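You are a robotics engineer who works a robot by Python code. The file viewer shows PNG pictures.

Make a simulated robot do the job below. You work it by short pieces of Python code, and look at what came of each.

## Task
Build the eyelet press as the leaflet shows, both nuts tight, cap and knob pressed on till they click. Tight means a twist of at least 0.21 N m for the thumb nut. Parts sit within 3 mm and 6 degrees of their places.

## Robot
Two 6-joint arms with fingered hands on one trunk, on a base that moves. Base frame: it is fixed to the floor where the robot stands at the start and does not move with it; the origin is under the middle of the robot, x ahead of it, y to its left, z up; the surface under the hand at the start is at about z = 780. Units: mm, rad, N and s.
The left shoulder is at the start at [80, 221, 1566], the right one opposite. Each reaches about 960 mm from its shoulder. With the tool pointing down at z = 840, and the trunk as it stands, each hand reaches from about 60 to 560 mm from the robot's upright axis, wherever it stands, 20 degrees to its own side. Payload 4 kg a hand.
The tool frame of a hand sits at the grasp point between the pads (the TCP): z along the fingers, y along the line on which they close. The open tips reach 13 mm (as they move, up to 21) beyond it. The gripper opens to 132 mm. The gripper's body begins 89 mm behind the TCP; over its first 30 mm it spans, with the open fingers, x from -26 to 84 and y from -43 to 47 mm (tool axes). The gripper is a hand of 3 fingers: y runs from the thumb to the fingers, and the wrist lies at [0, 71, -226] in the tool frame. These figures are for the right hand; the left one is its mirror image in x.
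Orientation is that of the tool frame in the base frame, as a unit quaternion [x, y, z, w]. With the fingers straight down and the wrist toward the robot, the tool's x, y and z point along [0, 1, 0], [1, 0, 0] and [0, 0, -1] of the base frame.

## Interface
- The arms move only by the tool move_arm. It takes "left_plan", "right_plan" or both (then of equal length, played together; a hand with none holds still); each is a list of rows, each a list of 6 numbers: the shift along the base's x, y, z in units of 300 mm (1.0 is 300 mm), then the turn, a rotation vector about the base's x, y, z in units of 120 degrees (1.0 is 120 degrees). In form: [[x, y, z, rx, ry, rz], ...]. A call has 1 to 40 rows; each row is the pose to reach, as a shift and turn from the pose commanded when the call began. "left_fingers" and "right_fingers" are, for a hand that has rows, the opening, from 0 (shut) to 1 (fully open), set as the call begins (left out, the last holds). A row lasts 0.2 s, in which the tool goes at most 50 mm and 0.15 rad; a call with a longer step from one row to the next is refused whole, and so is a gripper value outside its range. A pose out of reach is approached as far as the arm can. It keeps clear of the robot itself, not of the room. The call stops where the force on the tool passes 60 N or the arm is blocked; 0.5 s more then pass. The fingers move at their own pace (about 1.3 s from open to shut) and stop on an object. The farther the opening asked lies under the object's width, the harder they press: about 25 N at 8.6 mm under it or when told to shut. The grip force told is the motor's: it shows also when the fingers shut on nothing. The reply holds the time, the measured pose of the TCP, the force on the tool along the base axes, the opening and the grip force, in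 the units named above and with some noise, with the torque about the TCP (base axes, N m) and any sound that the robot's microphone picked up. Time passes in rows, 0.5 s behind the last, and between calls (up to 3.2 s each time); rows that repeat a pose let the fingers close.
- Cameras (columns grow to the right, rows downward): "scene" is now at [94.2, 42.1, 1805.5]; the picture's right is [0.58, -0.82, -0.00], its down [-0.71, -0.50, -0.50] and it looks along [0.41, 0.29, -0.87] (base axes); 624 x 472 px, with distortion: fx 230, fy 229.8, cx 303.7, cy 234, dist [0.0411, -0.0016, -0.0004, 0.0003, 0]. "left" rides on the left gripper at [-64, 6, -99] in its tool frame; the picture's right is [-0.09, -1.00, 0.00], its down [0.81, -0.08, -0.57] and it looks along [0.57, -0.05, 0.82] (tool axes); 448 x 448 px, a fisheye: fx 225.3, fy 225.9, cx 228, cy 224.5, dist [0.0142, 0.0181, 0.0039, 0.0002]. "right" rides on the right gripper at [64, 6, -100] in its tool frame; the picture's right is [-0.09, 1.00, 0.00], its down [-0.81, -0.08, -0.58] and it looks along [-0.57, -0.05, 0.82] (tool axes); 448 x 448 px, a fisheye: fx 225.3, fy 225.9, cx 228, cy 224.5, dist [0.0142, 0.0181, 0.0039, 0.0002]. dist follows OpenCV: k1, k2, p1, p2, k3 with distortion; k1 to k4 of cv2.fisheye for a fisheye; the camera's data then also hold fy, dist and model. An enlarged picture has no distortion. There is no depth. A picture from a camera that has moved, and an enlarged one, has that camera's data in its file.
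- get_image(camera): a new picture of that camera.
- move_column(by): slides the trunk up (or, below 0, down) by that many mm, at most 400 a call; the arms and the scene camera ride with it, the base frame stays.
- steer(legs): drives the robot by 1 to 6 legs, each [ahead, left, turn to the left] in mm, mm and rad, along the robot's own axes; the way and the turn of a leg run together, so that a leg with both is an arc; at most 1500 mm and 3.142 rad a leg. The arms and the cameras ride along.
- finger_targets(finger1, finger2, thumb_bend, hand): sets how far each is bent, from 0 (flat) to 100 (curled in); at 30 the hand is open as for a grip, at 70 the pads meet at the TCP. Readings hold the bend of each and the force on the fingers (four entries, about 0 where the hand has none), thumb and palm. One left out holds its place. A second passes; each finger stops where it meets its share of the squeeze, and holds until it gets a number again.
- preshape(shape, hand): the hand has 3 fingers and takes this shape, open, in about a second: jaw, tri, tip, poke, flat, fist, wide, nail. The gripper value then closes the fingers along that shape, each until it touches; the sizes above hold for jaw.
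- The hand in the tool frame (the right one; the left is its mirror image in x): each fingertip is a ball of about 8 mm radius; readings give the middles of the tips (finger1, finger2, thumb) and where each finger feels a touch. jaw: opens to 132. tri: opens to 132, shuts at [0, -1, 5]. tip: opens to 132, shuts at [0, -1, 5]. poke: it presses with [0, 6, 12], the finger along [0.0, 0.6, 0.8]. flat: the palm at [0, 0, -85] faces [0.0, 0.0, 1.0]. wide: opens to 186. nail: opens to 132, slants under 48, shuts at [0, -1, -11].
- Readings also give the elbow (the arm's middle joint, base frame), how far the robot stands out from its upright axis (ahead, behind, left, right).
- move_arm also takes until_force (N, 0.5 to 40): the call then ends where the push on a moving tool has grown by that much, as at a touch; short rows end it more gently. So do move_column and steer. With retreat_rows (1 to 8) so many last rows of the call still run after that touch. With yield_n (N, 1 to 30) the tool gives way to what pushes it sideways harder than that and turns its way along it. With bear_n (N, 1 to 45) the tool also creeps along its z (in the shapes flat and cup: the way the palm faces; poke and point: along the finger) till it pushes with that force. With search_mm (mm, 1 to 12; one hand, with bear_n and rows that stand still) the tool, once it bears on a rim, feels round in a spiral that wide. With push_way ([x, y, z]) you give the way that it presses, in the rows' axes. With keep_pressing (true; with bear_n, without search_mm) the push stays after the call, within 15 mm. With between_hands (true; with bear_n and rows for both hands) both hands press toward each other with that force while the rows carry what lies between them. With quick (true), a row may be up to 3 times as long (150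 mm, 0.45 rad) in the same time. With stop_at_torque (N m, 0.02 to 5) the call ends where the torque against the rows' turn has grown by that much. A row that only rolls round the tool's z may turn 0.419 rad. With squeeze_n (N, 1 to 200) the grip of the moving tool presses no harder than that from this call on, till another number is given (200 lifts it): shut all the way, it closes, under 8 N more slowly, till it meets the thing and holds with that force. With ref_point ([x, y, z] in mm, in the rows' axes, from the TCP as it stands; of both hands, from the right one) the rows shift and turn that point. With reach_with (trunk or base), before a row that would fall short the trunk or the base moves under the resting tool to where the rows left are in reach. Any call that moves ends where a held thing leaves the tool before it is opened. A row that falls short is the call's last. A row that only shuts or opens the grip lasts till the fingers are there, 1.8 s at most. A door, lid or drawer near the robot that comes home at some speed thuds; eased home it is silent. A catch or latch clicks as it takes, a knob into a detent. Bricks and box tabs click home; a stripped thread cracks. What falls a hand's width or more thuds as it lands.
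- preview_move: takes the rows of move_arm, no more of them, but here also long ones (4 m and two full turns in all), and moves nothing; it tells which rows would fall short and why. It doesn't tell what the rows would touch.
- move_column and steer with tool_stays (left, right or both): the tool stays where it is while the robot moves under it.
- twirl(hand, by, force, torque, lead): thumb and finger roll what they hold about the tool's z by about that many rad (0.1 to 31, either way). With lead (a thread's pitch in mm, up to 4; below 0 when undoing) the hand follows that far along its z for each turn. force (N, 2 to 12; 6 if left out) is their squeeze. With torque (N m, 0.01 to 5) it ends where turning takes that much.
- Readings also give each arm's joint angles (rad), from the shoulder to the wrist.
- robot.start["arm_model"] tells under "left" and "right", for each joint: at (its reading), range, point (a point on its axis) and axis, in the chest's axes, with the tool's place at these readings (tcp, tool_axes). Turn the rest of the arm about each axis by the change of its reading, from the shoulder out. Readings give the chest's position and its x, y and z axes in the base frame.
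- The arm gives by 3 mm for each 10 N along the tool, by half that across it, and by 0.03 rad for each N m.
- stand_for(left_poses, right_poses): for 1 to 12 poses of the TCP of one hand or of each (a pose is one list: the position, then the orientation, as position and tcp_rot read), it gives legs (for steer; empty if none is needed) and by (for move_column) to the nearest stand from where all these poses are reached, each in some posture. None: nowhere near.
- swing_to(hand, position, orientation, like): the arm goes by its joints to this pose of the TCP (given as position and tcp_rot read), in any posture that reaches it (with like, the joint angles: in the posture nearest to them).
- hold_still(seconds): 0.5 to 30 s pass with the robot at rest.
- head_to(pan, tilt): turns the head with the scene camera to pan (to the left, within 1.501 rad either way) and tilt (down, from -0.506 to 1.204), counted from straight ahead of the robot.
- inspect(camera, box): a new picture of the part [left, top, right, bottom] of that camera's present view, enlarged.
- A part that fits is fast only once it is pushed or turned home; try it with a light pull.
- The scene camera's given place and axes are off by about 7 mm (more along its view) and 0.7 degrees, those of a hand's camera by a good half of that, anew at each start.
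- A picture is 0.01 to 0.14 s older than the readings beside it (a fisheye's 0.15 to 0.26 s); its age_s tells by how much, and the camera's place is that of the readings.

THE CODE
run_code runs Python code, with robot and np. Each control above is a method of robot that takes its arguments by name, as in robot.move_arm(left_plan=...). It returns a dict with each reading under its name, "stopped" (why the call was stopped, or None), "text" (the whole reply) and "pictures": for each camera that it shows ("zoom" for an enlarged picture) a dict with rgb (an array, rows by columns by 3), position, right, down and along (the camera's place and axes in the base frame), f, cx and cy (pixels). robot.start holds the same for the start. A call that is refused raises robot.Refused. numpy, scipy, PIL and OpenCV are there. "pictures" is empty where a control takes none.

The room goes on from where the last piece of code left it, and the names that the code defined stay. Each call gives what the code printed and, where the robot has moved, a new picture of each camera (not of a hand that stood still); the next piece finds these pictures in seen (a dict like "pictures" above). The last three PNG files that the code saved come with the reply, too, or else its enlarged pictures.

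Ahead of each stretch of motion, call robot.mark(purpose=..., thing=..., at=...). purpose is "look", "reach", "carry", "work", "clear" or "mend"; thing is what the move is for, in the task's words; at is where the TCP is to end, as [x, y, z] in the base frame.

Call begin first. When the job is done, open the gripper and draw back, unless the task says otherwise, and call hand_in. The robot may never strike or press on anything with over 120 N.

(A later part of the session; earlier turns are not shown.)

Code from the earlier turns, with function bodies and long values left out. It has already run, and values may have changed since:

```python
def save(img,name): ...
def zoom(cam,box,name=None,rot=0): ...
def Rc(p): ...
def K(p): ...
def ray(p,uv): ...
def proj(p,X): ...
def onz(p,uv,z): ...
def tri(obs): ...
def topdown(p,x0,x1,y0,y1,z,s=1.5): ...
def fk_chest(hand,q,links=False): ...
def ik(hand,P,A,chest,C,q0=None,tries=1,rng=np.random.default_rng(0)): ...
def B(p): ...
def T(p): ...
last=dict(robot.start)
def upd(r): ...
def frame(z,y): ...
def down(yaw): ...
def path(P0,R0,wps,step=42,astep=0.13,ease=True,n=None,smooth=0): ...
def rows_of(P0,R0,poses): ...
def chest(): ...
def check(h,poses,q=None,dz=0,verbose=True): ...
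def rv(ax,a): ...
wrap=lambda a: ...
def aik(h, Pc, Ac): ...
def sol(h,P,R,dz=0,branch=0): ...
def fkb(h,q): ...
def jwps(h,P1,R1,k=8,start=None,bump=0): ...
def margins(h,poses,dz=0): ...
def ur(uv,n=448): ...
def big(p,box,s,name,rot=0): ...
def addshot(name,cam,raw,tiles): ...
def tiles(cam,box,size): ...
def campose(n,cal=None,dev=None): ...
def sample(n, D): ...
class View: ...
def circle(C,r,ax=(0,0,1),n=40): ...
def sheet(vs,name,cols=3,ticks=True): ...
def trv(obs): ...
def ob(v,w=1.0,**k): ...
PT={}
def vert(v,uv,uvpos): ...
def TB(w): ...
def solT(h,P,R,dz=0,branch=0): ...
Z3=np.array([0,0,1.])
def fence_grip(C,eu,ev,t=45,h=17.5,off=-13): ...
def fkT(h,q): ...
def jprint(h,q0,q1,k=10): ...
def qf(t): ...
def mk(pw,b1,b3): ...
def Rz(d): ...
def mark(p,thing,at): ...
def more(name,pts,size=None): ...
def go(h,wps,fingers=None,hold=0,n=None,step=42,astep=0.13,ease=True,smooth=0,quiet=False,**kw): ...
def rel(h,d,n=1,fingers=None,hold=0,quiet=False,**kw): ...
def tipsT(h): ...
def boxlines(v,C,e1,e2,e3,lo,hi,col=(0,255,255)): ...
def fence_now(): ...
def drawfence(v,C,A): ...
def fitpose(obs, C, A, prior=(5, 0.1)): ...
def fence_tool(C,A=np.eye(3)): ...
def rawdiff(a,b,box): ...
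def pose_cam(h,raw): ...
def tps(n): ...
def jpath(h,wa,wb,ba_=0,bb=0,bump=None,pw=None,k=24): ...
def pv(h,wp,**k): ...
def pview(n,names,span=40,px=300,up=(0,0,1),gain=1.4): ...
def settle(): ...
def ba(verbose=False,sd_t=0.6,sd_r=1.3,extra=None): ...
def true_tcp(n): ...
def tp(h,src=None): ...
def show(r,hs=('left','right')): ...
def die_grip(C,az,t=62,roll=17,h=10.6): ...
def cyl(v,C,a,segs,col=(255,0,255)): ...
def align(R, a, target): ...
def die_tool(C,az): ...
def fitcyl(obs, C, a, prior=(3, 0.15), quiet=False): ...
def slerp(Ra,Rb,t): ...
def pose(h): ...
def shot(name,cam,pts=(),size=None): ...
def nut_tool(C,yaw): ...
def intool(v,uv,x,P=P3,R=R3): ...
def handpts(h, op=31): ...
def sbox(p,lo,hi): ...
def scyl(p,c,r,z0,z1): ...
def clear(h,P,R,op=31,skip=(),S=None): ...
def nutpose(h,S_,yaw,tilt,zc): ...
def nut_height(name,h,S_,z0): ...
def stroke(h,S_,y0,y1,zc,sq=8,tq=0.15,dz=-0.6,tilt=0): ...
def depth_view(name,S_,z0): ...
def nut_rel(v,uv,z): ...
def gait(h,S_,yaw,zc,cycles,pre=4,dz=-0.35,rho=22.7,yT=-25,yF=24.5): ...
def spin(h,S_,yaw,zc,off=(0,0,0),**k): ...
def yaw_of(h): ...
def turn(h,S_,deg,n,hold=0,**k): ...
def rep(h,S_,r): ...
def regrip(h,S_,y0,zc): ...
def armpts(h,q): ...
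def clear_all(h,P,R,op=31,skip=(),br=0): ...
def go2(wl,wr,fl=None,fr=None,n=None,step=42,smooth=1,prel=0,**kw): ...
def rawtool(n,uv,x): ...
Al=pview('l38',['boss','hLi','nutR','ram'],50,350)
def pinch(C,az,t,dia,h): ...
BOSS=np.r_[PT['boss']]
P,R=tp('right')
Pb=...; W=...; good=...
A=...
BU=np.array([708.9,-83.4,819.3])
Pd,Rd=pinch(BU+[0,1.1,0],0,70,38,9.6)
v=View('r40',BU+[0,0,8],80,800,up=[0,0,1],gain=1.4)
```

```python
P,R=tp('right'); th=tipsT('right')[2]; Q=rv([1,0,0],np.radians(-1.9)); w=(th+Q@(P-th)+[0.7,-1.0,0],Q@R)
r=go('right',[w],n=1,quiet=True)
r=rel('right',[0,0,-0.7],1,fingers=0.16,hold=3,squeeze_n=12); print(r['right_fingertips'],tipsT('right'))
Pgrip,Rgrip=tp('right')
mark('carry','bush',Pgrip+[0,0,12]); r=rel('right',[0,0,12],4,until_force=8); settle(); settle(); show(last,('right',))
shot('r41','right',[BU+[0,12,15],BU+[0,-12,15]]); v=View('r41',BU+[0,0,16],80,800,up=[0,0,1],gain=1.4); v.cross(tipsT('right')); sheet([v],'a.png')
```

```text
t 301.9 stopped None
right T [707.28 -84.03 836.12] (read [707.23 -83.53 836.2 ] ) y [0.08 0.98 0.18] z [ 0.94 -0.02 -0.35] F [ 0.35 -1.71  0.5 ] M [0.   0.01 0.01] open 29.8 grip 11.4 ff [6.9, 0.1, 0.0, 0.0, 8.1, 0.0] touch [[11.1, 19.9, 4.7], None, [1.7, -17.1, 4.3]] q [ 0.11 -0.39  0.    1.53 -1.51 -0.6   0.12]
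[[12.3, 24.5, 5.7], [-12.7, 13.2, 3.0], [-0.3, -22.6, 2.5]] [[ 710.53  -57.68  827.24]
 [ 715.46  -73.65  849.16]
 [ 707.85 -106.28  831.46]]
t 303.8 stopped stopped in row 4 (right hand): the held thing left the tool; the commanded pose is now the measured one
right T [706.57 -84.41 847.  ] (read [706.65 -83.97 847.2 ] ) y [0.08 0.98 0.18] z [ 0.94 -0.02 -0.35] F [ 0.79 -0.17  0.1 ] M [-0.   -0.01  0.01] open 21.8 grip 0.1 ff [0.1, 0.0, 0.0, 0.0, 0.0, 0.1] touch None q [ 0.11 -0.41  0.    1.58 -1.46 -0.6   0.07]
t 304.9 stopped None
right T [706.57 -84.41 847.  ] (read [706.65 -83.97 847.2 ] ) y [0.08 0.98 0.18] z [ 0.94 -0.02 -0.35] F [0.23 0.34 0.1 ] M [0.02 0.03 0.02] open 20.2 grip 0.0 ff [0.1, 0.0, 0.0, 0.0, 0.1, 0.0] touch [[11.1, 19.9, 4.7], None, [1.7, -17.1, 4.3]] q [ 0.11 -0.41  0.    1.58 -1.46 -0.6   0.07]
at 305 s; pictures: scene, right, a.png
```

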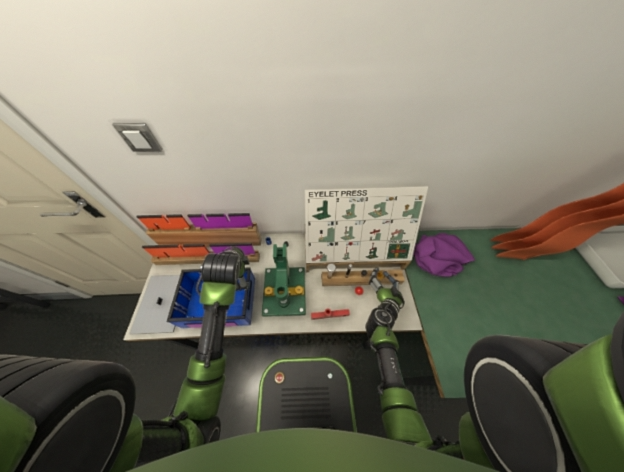

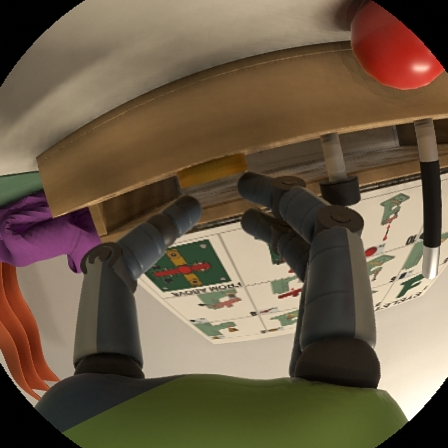

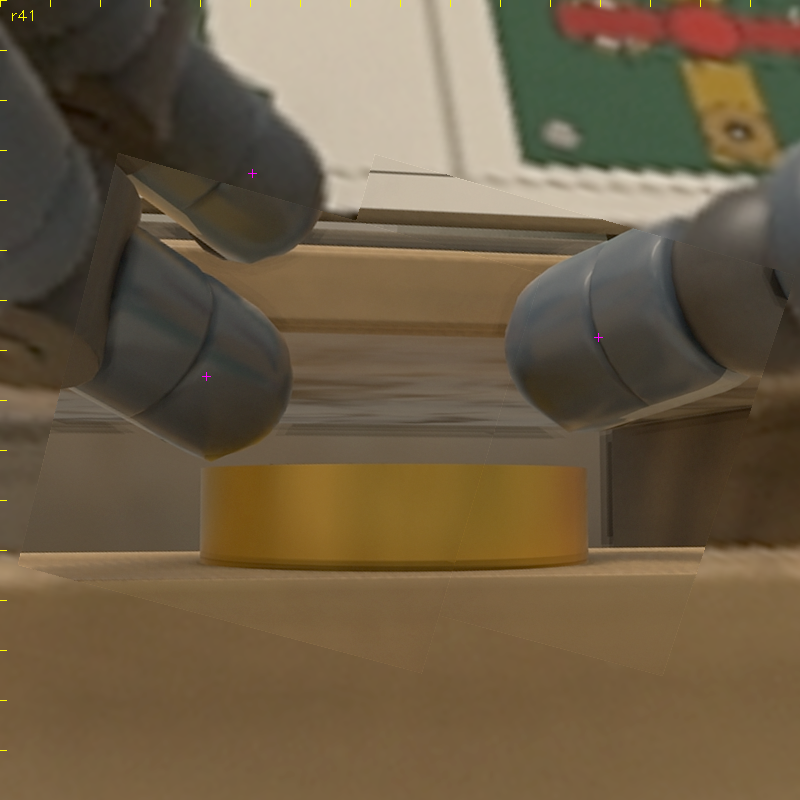

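```python
def pinch(C,az,t,dia,h,roll=None):
    roll=roll or np.degrees(np.arcsin(12.4/(dia+11))); a=np.radians(az); t=np.radians(t); f=np.array([np.cos(a),np.sin(a),0]); p=np.array([-np.sin(a),np.cos(a),0])
    R=frame(f*np.sin(t)-Z3*np.cos(t),p)@rv([0,0,1],np.radians(roll))
    return np.array(C,float)+[0,0,h]-R@np.array([6.1,-0.2,4.3]),R
Pd,Rd=pinch(BU+[0.3,0.7,1],0,71,38,9.0,15.2)
print([Pd+Rd@np.array(t) for t in([12.3,24.5,5.7],[-0.3,-22.6,2.8])],[Pd+Rd@np.array(t) for t in([12.3,29,5],[0,-29,4])])
mark('mend','bush',Pd); P,R=tp('right')
ps=[(P+[0,0,1],R),(P+[0,0,1],slerp(R,Rd,.5)),((P+Pd)/2+[0,0,3],Rd),(Pd+[0,0,5],Rd)]
r=upd(robot.move_arm(right_plan=rows_of(*pose('right'),[TB(w) for w in ps]),right_fingers=0.315)); e=Pd-tp('right')[0]; e[2]=-6
r=rel('right',e,7,until_force=2); print(tipsT('right'))
r=rel('right',[0,0,-3.2],2,fingers=0.2,hold=3,squeeze_n=10); print(r['right_fingertips'],tipsT('right')); settle()
shot('r42','right',[BU+[0,12,5],BU+[0,-12,5]]); v=View('r42',BU+[0,0,8],80,800,up=[0,0,1],gain=1.4); v.cross(tipsT('right')); sheet([v],'a.png')
```

```text
[array([710.68, -57.24, 829.31]), array([ 707.88, -105.99,  830.07])] [array([710.41, -52.9 , 830.65]), array([ 708.37, -112.09,  827.82])]
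t 308.0 stopped stopped in row 7 (right hand): the force on the tool changed by as much as was asked; the commanded pose now lies on the row's line, as far along as the tool got
right T [706.03 -84.3  837.77] (read [705.99 -84.05 838.3 ] ) y [0.08 0.97 0.25] z [ 0.94  0.   -0.33] F [ 0.73 -0.04  1.2 ] M [-0.05 -0.03  0.02] open 41.2 grip 0.1 ff [0.0, 0.0, 0.0, 0.1, 1.9, 0.0] touch [None, None, [6.5, -32.0, 14.2]] q [ 0.14 -0.4   0.    1.54 -1.45 -0.56  0.12]
[[ 709.59  -53.86  832.95]
 [ 718.    -59.79  854.1 ]
 [ 707.2  -113.08  828.8 ]]
t 309.3 stopped None
right T [706.76 -84.85 835.43] (read [706.52 -84.34 835.  ] ) y [0.09 0.97 0.25] z [ 0.94 -0.   -0.33] F [ 0.24 -2.63  2.3 ] M [0.03 0.01 0.03] open 30.5 grip 10.1 ff [5.5, 0.0, 0.0, 0.1, 8.2, 0.0] touch [[10.7, 20.3, 5.1], None, [1.6, -15.5, 3.2]] q [ 0.14 -0.4   0.    1.53 -1.46 -0.56  0.13]
[[11.8, 24.6, 5.2], [-12.3, 15.2, 2.9], [0.1, -21.8, 2.8]] [[ 710.05  -58.03  829.03]
 [ 714.7   -73.39  849.45]
 [ 707.5  -105.87  829.05]]
at 310 s; pictures: scene, right, a.png
```

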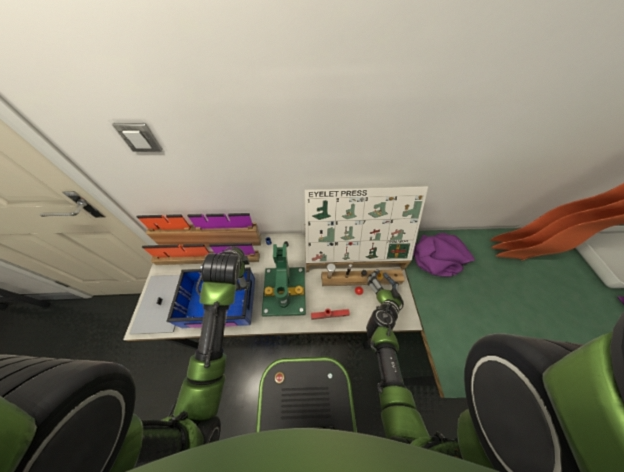

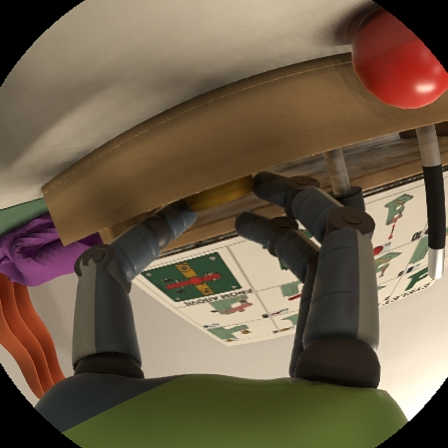

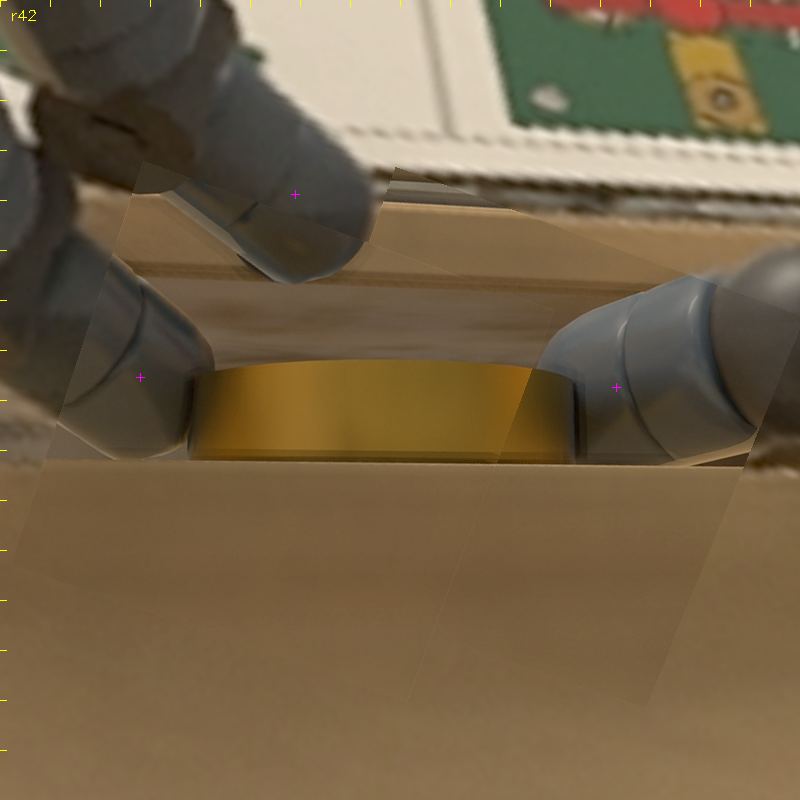

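```python
Pgrip,Rgrip=tp('right'); mark('carry','bush',Pgrip+[0,0,14])
r=go('right',[(Pgrip+[0,-0.8,3],Rgrip),(Pgrip+[0,-1,15],Rgrip)],n=5); settle()
shot('r43','right',[BU+[0,12,15],BU+[0,-12,15]]); v=View('r43',BU+[0,0,18],80,700,up=[0,0,1],gain=1.4); v.cross(tipsT('right'))
r=upd(robot.hold_still(seconds=2)); print(r['right_finger forces'],r['right_opening'],r['right_mean force'],r['right_fingertips'])
shot('r44','right',[BU+[0,12,15],BU+[0,-12,15]]); v2=View('r44',BU+[0,0,18],80,700,up=[0,0,1],gain=1.4); v2.cross(tipsT('right')); sheet([v,v2],'a.png')
```

```text
t 311.2 stopped stopped in row 5 (right hand): the held thing left the tool; the commanded pose is now the measured one
right T [707.1  -84.68 844.65] (read [706.87 -83.94 844.7 ] ) y [0.08 0.97 0.25] z [ 0.95  0.   -0.32] F [-0.03  0.22  0.1 ] M [-0.   -0.01  0.02] open 26.7 grip 0.0 ff [0.0, 0.0, 0.0, 0.0, 0.0, 0.0] touch None q [ 0.14 -0.41  0.    1.57 -1.43 -0.55  0.09]
[0.0, 0.0, 0.0, 0.0, 0.0, 0.0] 26.7 [-0.17, -0.17, -0.06] [[11.7, 22.1, 6.2], [-11.6, 20.8, 5.0], [-0.2, -21.7, 4.4]]
at 314 s; pictures: scene, right, a.png
```

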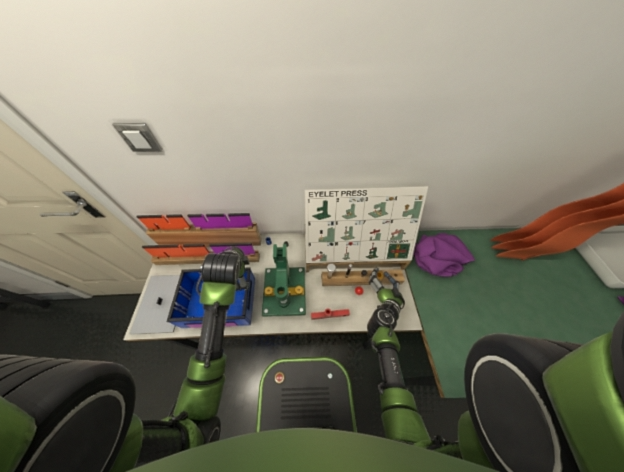

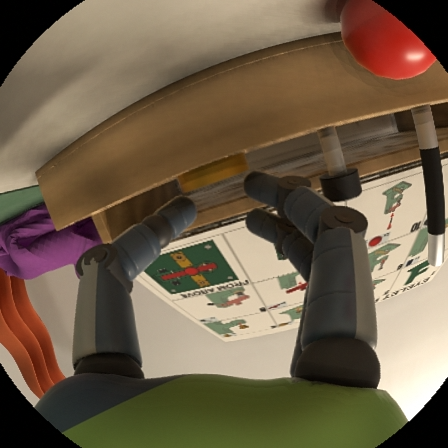

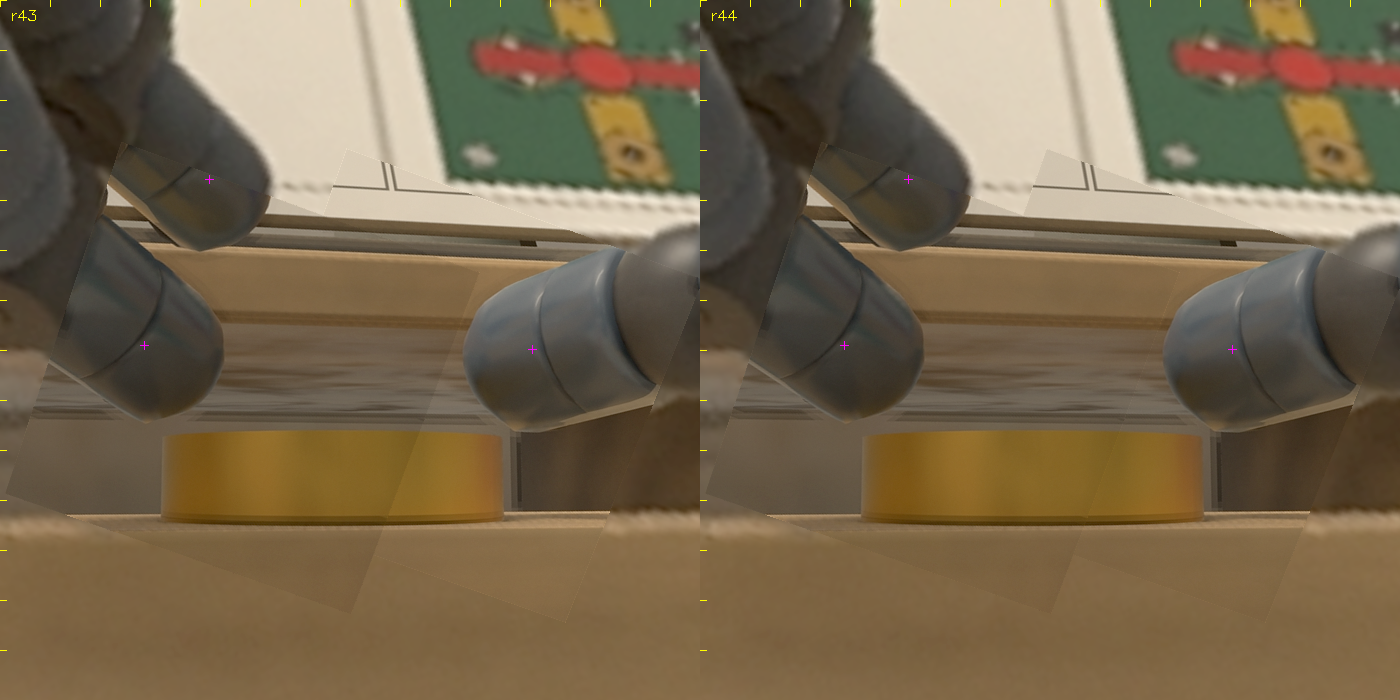

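```python
Pd,Rd=pinch(BU+[0.3,0.0,1],0,72,38,9.0,14.6); mark('mend','bush',Pd); P,R=tp('right')
ps=[(P,R),(P,R),((P+Pd)/2+[0,0,2],Rd),(Pd+[0,0,4],Rd)]
r=upd(robot.move_arm(right_plan=rows_of(*pose('right'),[TB(w) for w in ps]),right_fingers=0.31)); e=Pd-tp('right')[0]; e[2]=-6
r=rel('right',e,7,until_force=2); print(tipsT('right'))
r=rel('right',[0,-0.5,-4.2],2,fingers=0,hold=4,squeeze_n=22); print(r['right_fingertips'],tipsT('right'))
for i in range(2): r=settle(); print(T(r['right_mean force']),r['right_finger forces'],r['right_opening'],r['right_finger_force'])
shot('r45','right',[BU+[0,12,5],BU+[0,-12,5]]); v=View('r45',BU+[0,0,8],80,800,up=[0,0,1],gain=1.4); v.cross(tipsT('right')); sheet([v],'a.png')
```

```text
t 317.6 stopped stopped in row 7 (right hand): the force on the tool changed by as much as was asked; the commanded pose now lies on the row's line, as far along as the tool got
right T [708.15 -85.11 837.2 ] (read [707.74 -85.09 837.8 ] ) y [0.08 0.97 0.24] z [ 0.95 -0.   -0.31] F [-0.09  0.35  2.9 ] M [-0.04 -0.01  0.  ] open 38.8 grip 0.1 ff [0.1, 0.0, 0.0, 0.0, 2.4, 0.1] touch [None, None, [6.3, -30.8, 13.1]] q [ 0.14 -0.39  0.    1.52 -1.53 -0.56  0.2 ]
[[ 712.08  -54.35  831.4 ]
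 [ 718.22  -60.47  853.37]
 [ 710.22 -112.7   829.  ]]
t 319.4 stopped None
right T [708.5  -85.41 836.08] (read [708.56 -84.85 835.8 ] ) y [0.08 0.97 0.23] z [ 0.95 -0.01 -0.3 ] F [ 1.31 -2.9   5.9 ] M [-0.18 -0.05 -0.02] open 21.8 grip 22.0 ff [1.7, 0.0, 0.0, 0.1, 7.6, 0.1] touch [[10.3, 20.4, 6.3], None, [5.0, -22.9, 9.9]] q [ 0.14 -0.39  0.    1.5  -1.55 -0.56  0.22]
[[12.7, 26.1, 6.4], [-11.1, 4.7, 4.9], [0.1, -24.0, 2.9]] [[ 712.98  -57.03  828.49]
 [ 716.79  -83.62  845.95]
 [ 709.32 -108.66  829.51]]
[ 0.42 -5.08  4.04] [13.3, 0.0, 0.0, 0.0, 20.0, 0.0] 22.5 21.3
[-0.1  -5.5   3.42] [13.7, 0.0, 0.1, 0.1, 20.6, 0.1] 22.0 22.1
at 320 s; pictures: scene, right, a.png
```

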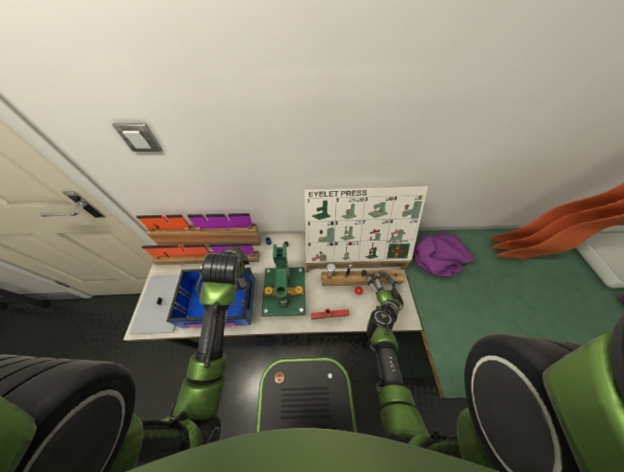

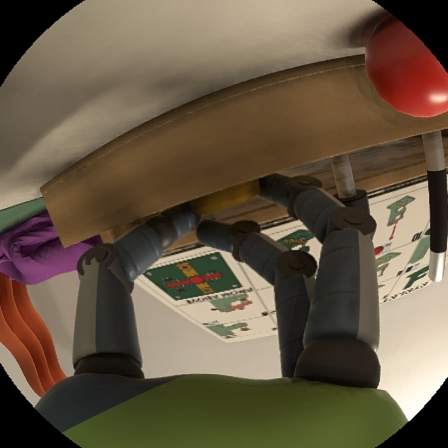

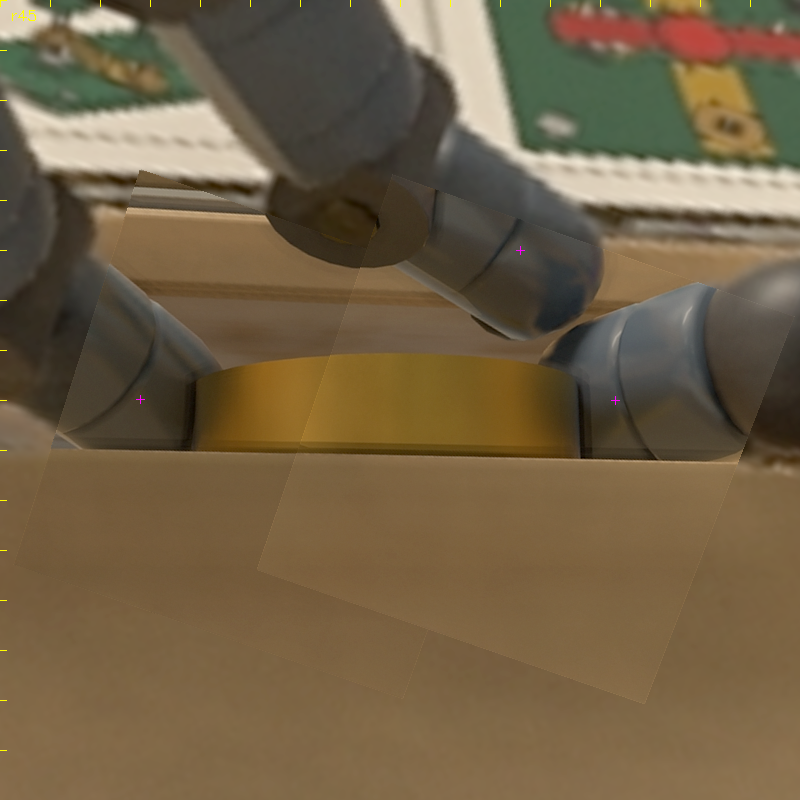

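```python
mark('carry','bush',tp('right')[0]+[0,0,14])
rows=[list(map(float,np.r_[B(d)/300,0,0,0])) for d in([0,-1,0.5],[0,-1.8,1.5],[0,-2,3.5],[0,-2,7],[0,-2,11],[0,-2,15])]
r=upd(robot.move_arm(right_plan=rows)); show(r,('right',)); settle()
shot('r46','right',[BU+[0,12,15],BU+[0,-12,15]]); v=View('r46',BU+[0,0,18],80,700,up=[0,0,1],gain=1.4); v.cross(tipsT('right'))
r=upd(robot.hold_still(seconds=2)); print(r['right_finger forces'],r['right_opening'],T(r['right_mean force']),r['right_fingertips'])
shot('r47','right',[BU+[0,12,15],BU+[0,-12,15]]); v2=View('r47',BU+[0,0,18],80,700,up=[0,0,1],gain=1.4); v2.cross(tipsT('right')); sheet([v,v2],'a.png')
```

```text
t 322.2 stopped stopped in row 6 (right hand): the held thing left the tool; the commanded pose is now the measured one
right T [709.72 -83.61 844.06] (read [709.92 -83.42 844.3 ] ) y [0.07 0.97 0.25] z [ 0.95  0.   -0.3 ] F [2.08 4.67 2.7 ] M [ 0.14 -0.04  0.  ] open 12.0 grip 22.1 ff [5.3, 0.0, 0.0, 0.1, 0.0, 0.0] touch [[15.7, 11.5, 10.5], None, None] q [ 0.14 -0.4   0.    1.55 -1.49 -0.55  0.15]
[5.3, 0.0, 0.1, 0.1, 0.0, 0.1] 12.0 [1.69 4.3  1.59] [[11.0, 14.3, 2.6], [-11.5, -3.7, 0.3], [0.3, -6.9, -1.3]]
at 325 s; pictures: scene, right, a.png
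```

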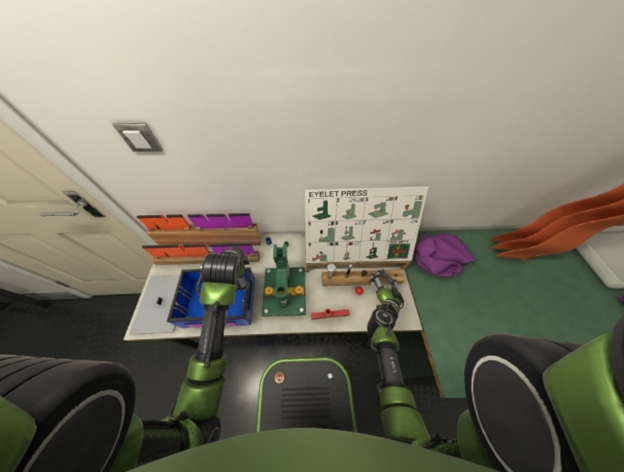

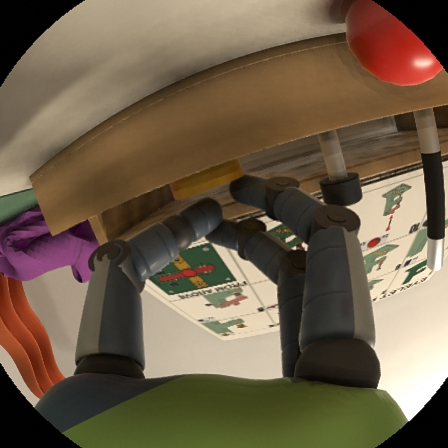

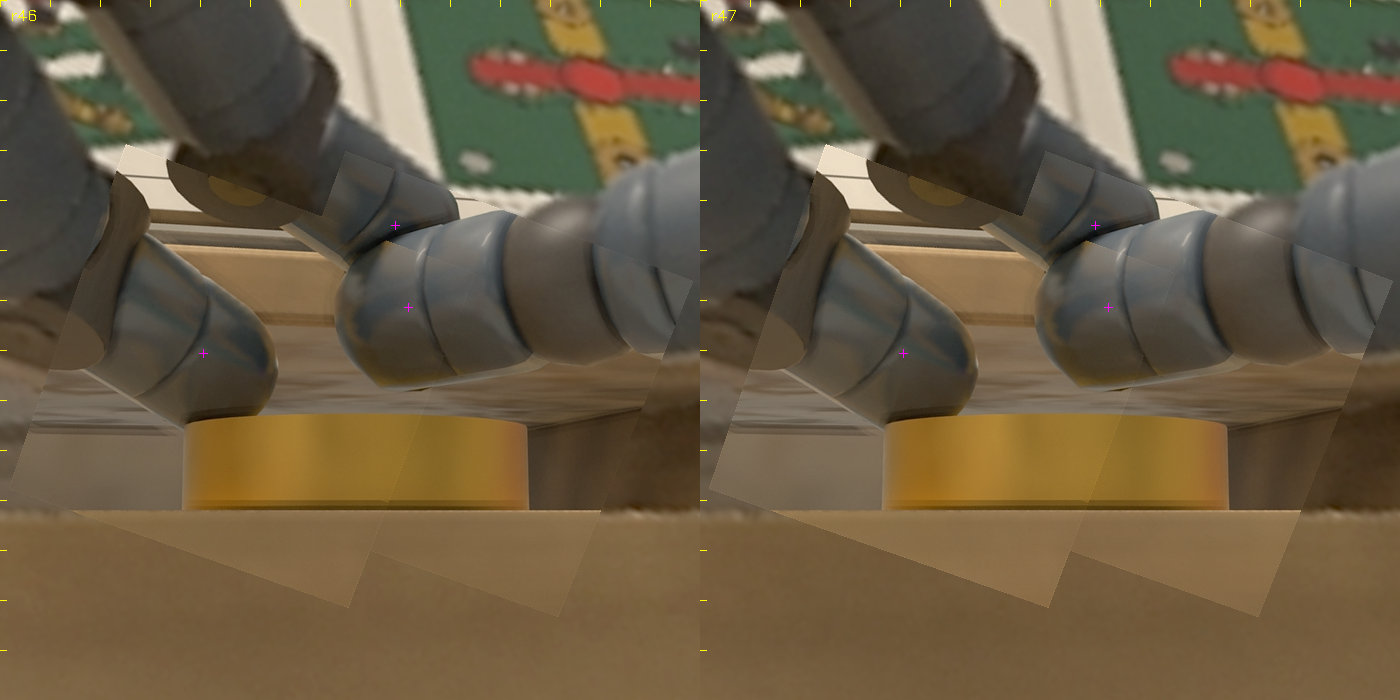

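```python
va=View('r38',BU,90,750,up=[1,0,0],gain=1.4); vb=View('r17',BU,90,750,up=[1,0,0],gain=1.4)
for v in(va,vb):
    cyl(v,BU+[0,0,.5],Z3,[(0,19),(9,19)])
    for du in(-25,-22,22,25): v.line([[BU[0]+du,-130,819.8],[BU[0]+du,-30,819.8]],(0,255,255) if abs(du)==25 else (255,0,0))
sheet([va,vb],'a.png')
```

```text
at 325 s; pictures: a.png
```

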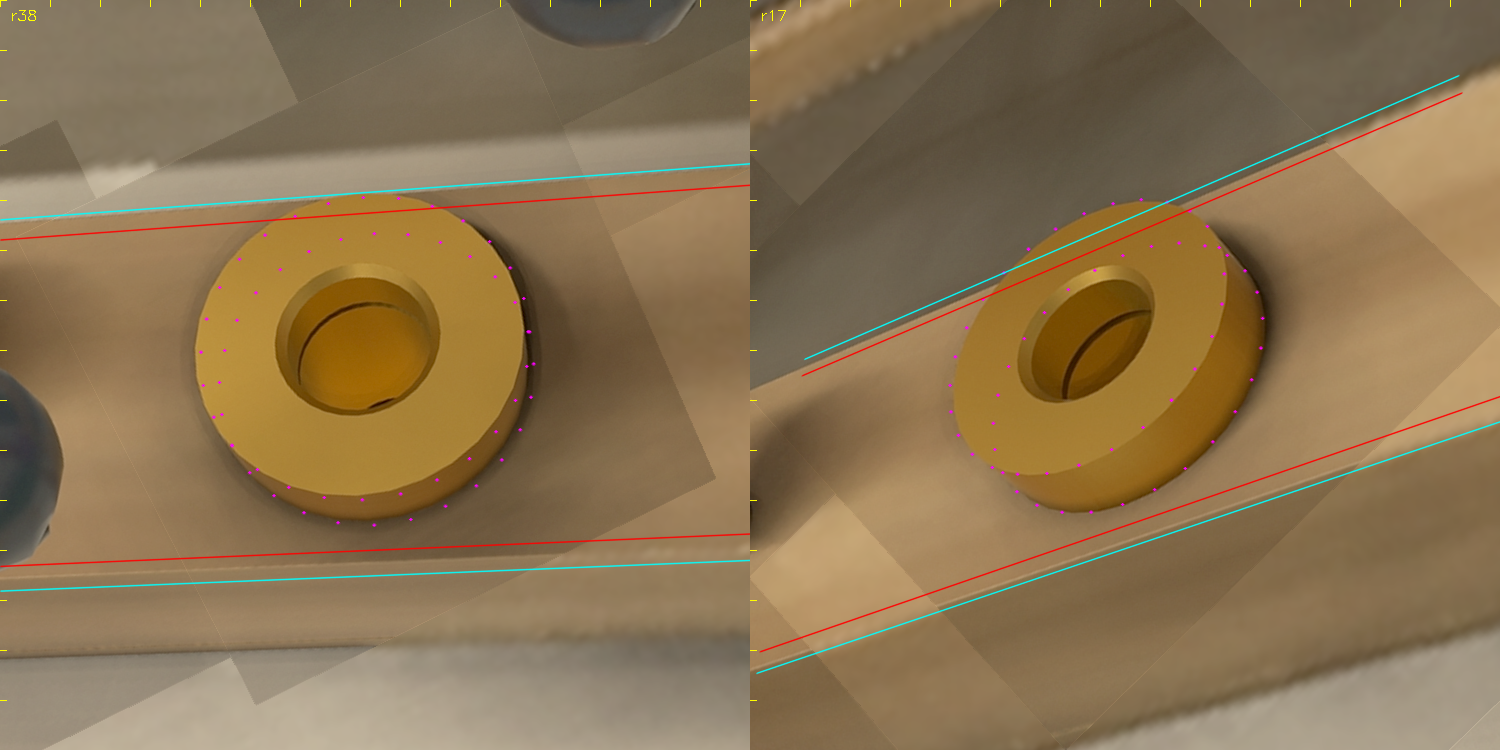

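```python
Pd,Rd=pinch(BU+[-0.8,-0.8,1],0,72.5,38,9.0,14.8); mark('mend','bush',Pd); P,R=tp('right')
ps=[(P+[0,-1,2],R),(P+[0,-1,3],R),(P+[0,-1,2],R),((P+Pd)/2+[0,0,3],Rd),(Pd+[0,0,4],Rd)]
r=upd(robot.move_arm(right_plan=rows_of(*pose('right'),[TB(w) for w in ps]),right_fingers=0.32)); e=Pd-tp('right')[0]; e[2]=-6
r=rel('right',e,7,until_force=2); print(tipsT('right'))
r=rel('right',[0,-1,-4.2],2,fingers=0,hold=6,squeeze_n=16); print(r['right_fingertips'],tipsT('right'))
def forces(h,s=0.5):
    r=upd(robot.hold_still(seconds=s)); F=T(r[h+'_mean force']); print('F',F,r[h+'_finger forces'],r[h+'_opening'],r[h+'_finger_force'],tp(h)[0]); return F
F=forces('right')
for i in range(4):
    if np.hypot(F[0],F[1])<0.8: break
    rel('right',np.clip([F[0]*.4,F[1]*.45,0],-2.2,2.2),1,hold=2,quiet=True); F=forces('right')
shot('r48','right',[BU+[0,12,5],BU+[0,-12,5]]); v=View('r48',BU+[0,0,8],80,800,up=[0,0,1],gain=1.4); v.cross(tipsT('right')); sheet([v],'a.png'); print(last['right_fingertips'])
```

```text
t 329.4 stopped stopped in row 6 (right hand): the force on the tool changed by as much as was asked; the commanded pose now lies on the row's line, as far along as the tool got
right T [705.9  -86.43 836.86] (read [705.96 -85.31 837.6 ] ) y [0.08 0.97 0.24] z [ 0.95 -0.   -0.3 ] F [ 0.68 -0.77  3.  ] M [-0.05 -0.08 -0.03] open 42.6 grip 0.1 ff [0.0, 0.0, 0.0, 0.0, 1.9, 0.0] touch [None, None, [6.2, -32.5, 12.0]] q [ 0.14 -0.4   0.    1.52 -1.54 -0.55  0.22]
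[[ 709.76  -55.82  831.38]
 [ 716.42  -61.45  853.85]
 [ 706.8  -115.85  828.49]]
t 331.5 stopped None
right T [706.69 -87.51 833.72] (read [706.73 -86.75 833.6 ] ) y [0.08 0.97 0.24] z [ 0.95 -0.   -0.3 ] F [ 0.36 -2.57  4.1 ] M [ 0.01 -0.01 -0.01] open 23.3 grip 16.0 ff [9.2, 0.0, 0.0, 0.0, 12.6, 0.0] touch [[9.6, 21.9, 6.0], None, [2.2, -14.1, 2.5]] q [ 0.15 -0.39  0.    1.5  -1.56 -0.55  0.24]
[[11.9, 27.6, 5.4], [-12.1, -1.7, 0.2], [-0.2, -19.2, 2.3]] [[ 710.62  -57.82  827.78]
 [ 710.23  -92.24  844.41]
 [ 707.39 -106.14  828.57]]
F [ 0.62 -1.96  2.83] [9.9, 0.0, 0.0, 0.1, 13.3, 0.0] 22.4 16.2 [706.67 -87.61 833.68]
F [ 1.33 -0.97  2.  ] [10.7, 0.1, 0.0, 0.0, 12.8, 0.0] 22.3 16.4 [706.6  -87.82 833.67]
F [-0.48 -0.38  2.82] [11.2, 0.0, 0.1, 0.0, 13.0, 0.0] 22.3 16.1 [707.37 -87.47 833.33]
[[11.9, 27.6, 5.4], [-12.4, -3.6, 0.3], [-0.2, -19.2, 2.3]]
at 334 s; pictures: scene, right, a.png
```

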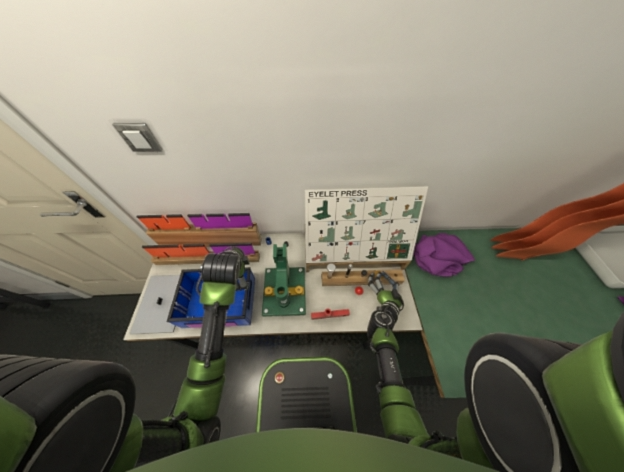

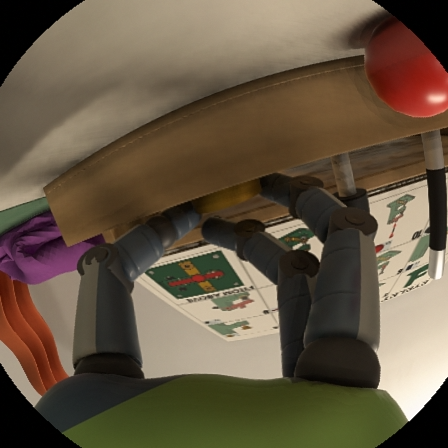

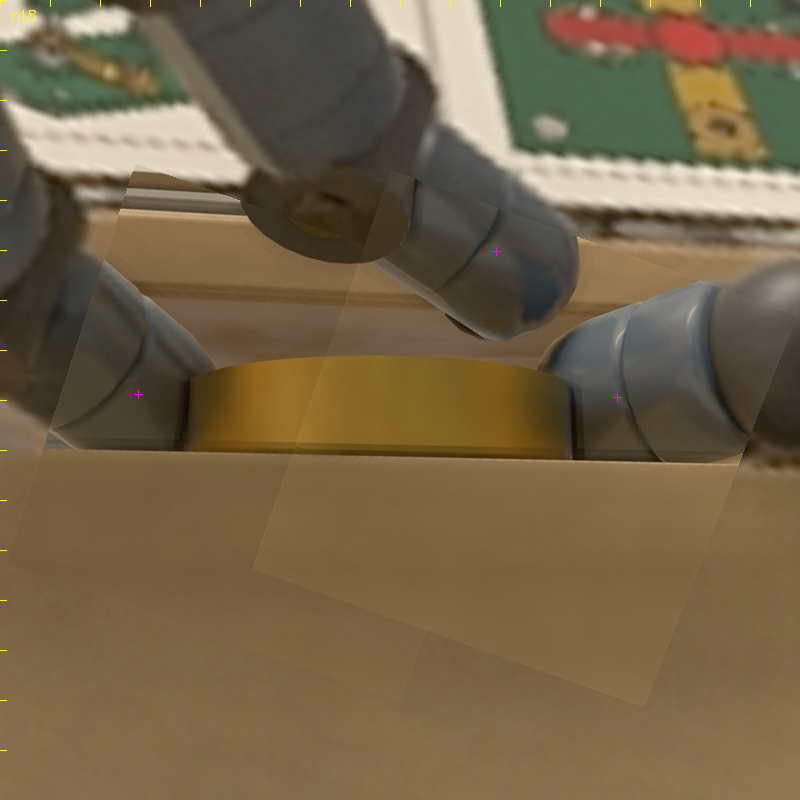

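```python
mark('carry','bush',tp('right')[0]+[0,0,8]); V_=[]
for i in range(5):
    r=rel('right',[0,0,1.5],1,hold=2,quiet=True); F=T(r['right_mean force']); print(r['t'],tp('right')[0],'F',F,'M',T(r['right_moment']),r['right_finger forces'],r['right_opening'],r['stopped'])
    if r['stopped'] or F[2]<-4.5 or r['right_finger forces'][0]<6: break
settle(); shot('r49','right',[BU+[0,12,10],BU+[0,-12,10]]); v=View('r49',BU+[0,0,12],80,800,up=[0,0,1],gain=1.4); v.cross(tipsT('right')); sheet([v],'a.png'); print(last['right_fingertips'])
```

```text
335.6 [707.28 -88.68 834.05] F [-0.38  0.52  1.63] M [-0.06 -0.01 -0.02] [6.8, 0.0, 0.0, 0.0, 8.8, 0.0] 22.0 None
336.6 [706.23 -88.51 834.82] F [-0.18  0.4  -0.43] M [-0.   -0.01  0.  ] [5.0, 0.1, 0.0, 0.0, 4.6, 0.0] 22.0 None
[[13.2, 25.6, 4.4], [-12.3, 0.4, 2.3], [-0.1, -22.8, 3.7]]
at 337 s; pictures: scene, a.png
```

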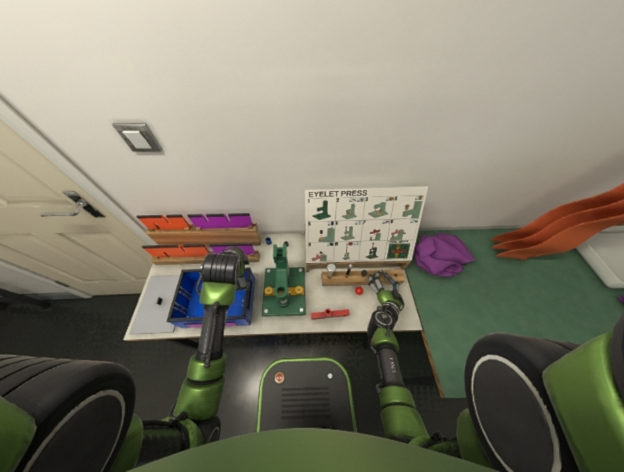

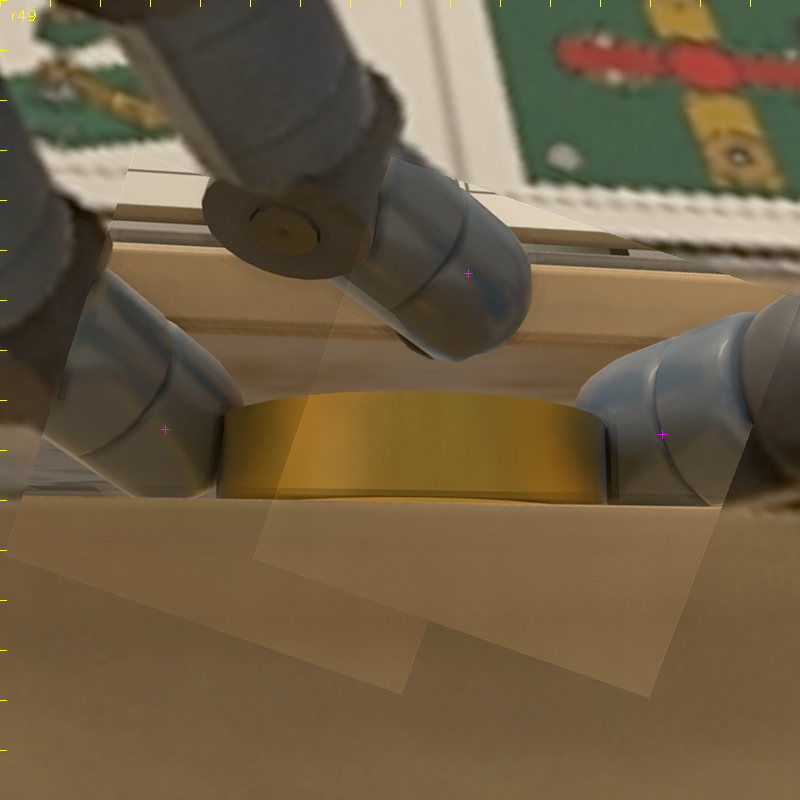

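```python
print(last['right_finger_force'],last['right_bend'],last['right_finger forces'],last['right_opening'])
r=upd(robot.finger_targets(finger1=72,thumb_bend=72,hand='right')); show(r,('right',)); print(r['right_bend'],r['right_fingertips'])
F=forces('right',1.0); F=forces('right',1.0)
```

```text
6.6 [59.0, 73.0, 62.0] [5.1, 0.1, 0.0, 0.1, 4.7, 0.0] 21.8
t 337.9 stopped None
right T [706.34 -87.68 836.3 ] (read [706.02 -87.56 836.  ] ) y [0.08 0.97 0.24] z [ 0.95 -0.   -0.3 ] F [-2.66 -0.33 -0.4 ] M [0.02 0.02 0.02] open 34.6 grip 4.7 ff [4.4, 0.0, 0.0, 0.0, 4.9, 0.0] touch [[10.4, 22.3, 7.4], None, [1.6, -13.8, 5.6]] q [ 0.15 -0.39  0.    1.51 -1.54 -0.54  0.21]
[57.0, 73.0, 65.0] [[11.8, 28.4, 8.1], [-12.3, 0.4, 2.3], [0.2, -20.1, 6.2]]
F [-2.29 -0.57 -0.43] [4.5, 0.0, 0.1, 0.0, 5.1, 0.0] 34.6 5.3 [706.37 -87.61 836.41]
F [-2.71 -0.23 -0.39] [4.5, 0.0, 0.1, 0.0, 5.1, 0.0] 34.6 5.3 [706.37 -87.61 836.41]
at 340 s; pictures: scene, right
```

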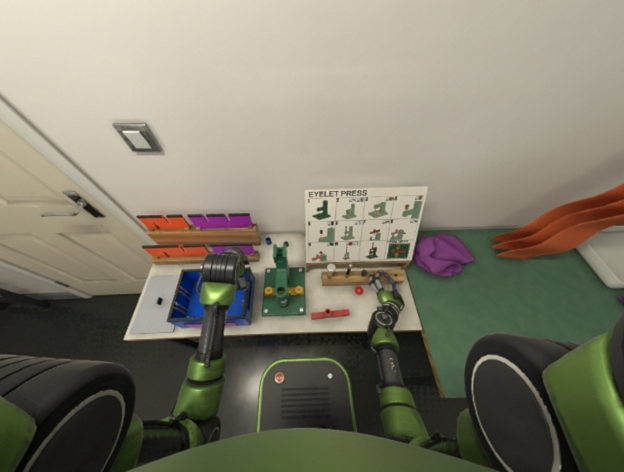

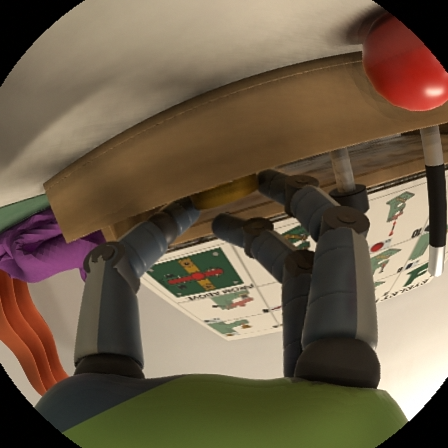

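```python
import inspect as _i
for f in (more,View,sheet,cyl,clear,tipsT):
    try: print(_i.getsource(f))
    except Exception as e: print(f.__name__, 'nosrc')
from PIL import Image
im=robot.get_image(camera='right')['pictures']['right']['rgb']; s=robot.get_image(camera='scene')['pictures']['scene']['rgb']
Image.fromarray(im).resize((896,896),Image.LANCZOS).save('a.png'); Image.fromarray(s).resize((1248,944),Image.LANCZOS).save('b.png')
print(tp('right'),tipsT('right'),BU,BOSS)
```

```text
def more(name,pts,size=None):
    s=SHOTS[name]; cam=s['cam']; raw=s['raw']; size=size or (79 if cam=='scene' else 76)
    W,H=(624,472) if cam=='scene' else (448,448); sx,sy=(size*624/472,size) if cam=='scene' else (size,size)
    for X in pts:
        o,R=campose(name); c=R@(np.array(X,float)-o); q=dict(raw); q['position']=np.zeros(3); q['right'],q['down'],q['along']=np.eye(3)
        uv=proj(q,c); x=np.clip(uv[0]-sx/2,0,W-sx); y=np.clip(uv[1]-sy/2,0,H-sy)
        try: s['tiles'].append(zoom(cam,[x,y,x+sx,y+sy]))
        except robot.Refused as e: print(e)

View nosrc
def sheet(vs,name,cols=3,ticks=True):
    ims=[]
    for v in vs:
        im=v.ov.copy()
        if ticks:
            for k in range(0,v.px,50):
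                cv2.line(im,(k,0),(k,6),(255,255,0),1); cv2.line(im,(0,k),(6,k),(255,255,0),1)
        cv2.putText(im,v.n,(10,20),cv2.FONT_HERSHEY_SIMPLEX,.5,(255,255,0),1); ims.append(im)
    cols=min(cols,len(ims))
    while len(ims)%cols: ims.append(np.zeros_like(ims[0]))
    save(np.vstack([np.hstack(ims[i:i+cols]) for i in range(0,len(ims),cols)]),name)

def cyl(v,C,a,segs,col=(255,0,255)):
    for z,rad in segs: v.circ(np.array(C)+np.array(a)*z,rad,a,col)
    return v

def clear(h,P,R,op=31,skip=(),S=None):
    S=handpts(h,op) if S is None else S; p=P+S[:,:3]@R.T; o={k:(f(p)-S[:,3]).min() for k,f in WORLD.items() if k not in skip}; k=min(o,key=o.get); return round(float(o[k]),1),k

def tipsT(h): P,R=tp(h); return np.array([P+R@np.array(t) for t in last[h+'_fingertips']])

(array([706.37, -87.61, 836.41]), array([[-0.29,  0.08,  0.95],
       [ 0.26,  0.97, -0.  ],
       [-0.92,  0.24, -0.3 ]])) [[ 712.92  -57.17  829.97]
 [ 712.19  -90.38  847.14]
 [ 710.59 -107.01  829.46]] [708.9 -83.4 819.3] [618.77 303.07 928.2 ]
at 340 s; pictures: a.png, b.png
```

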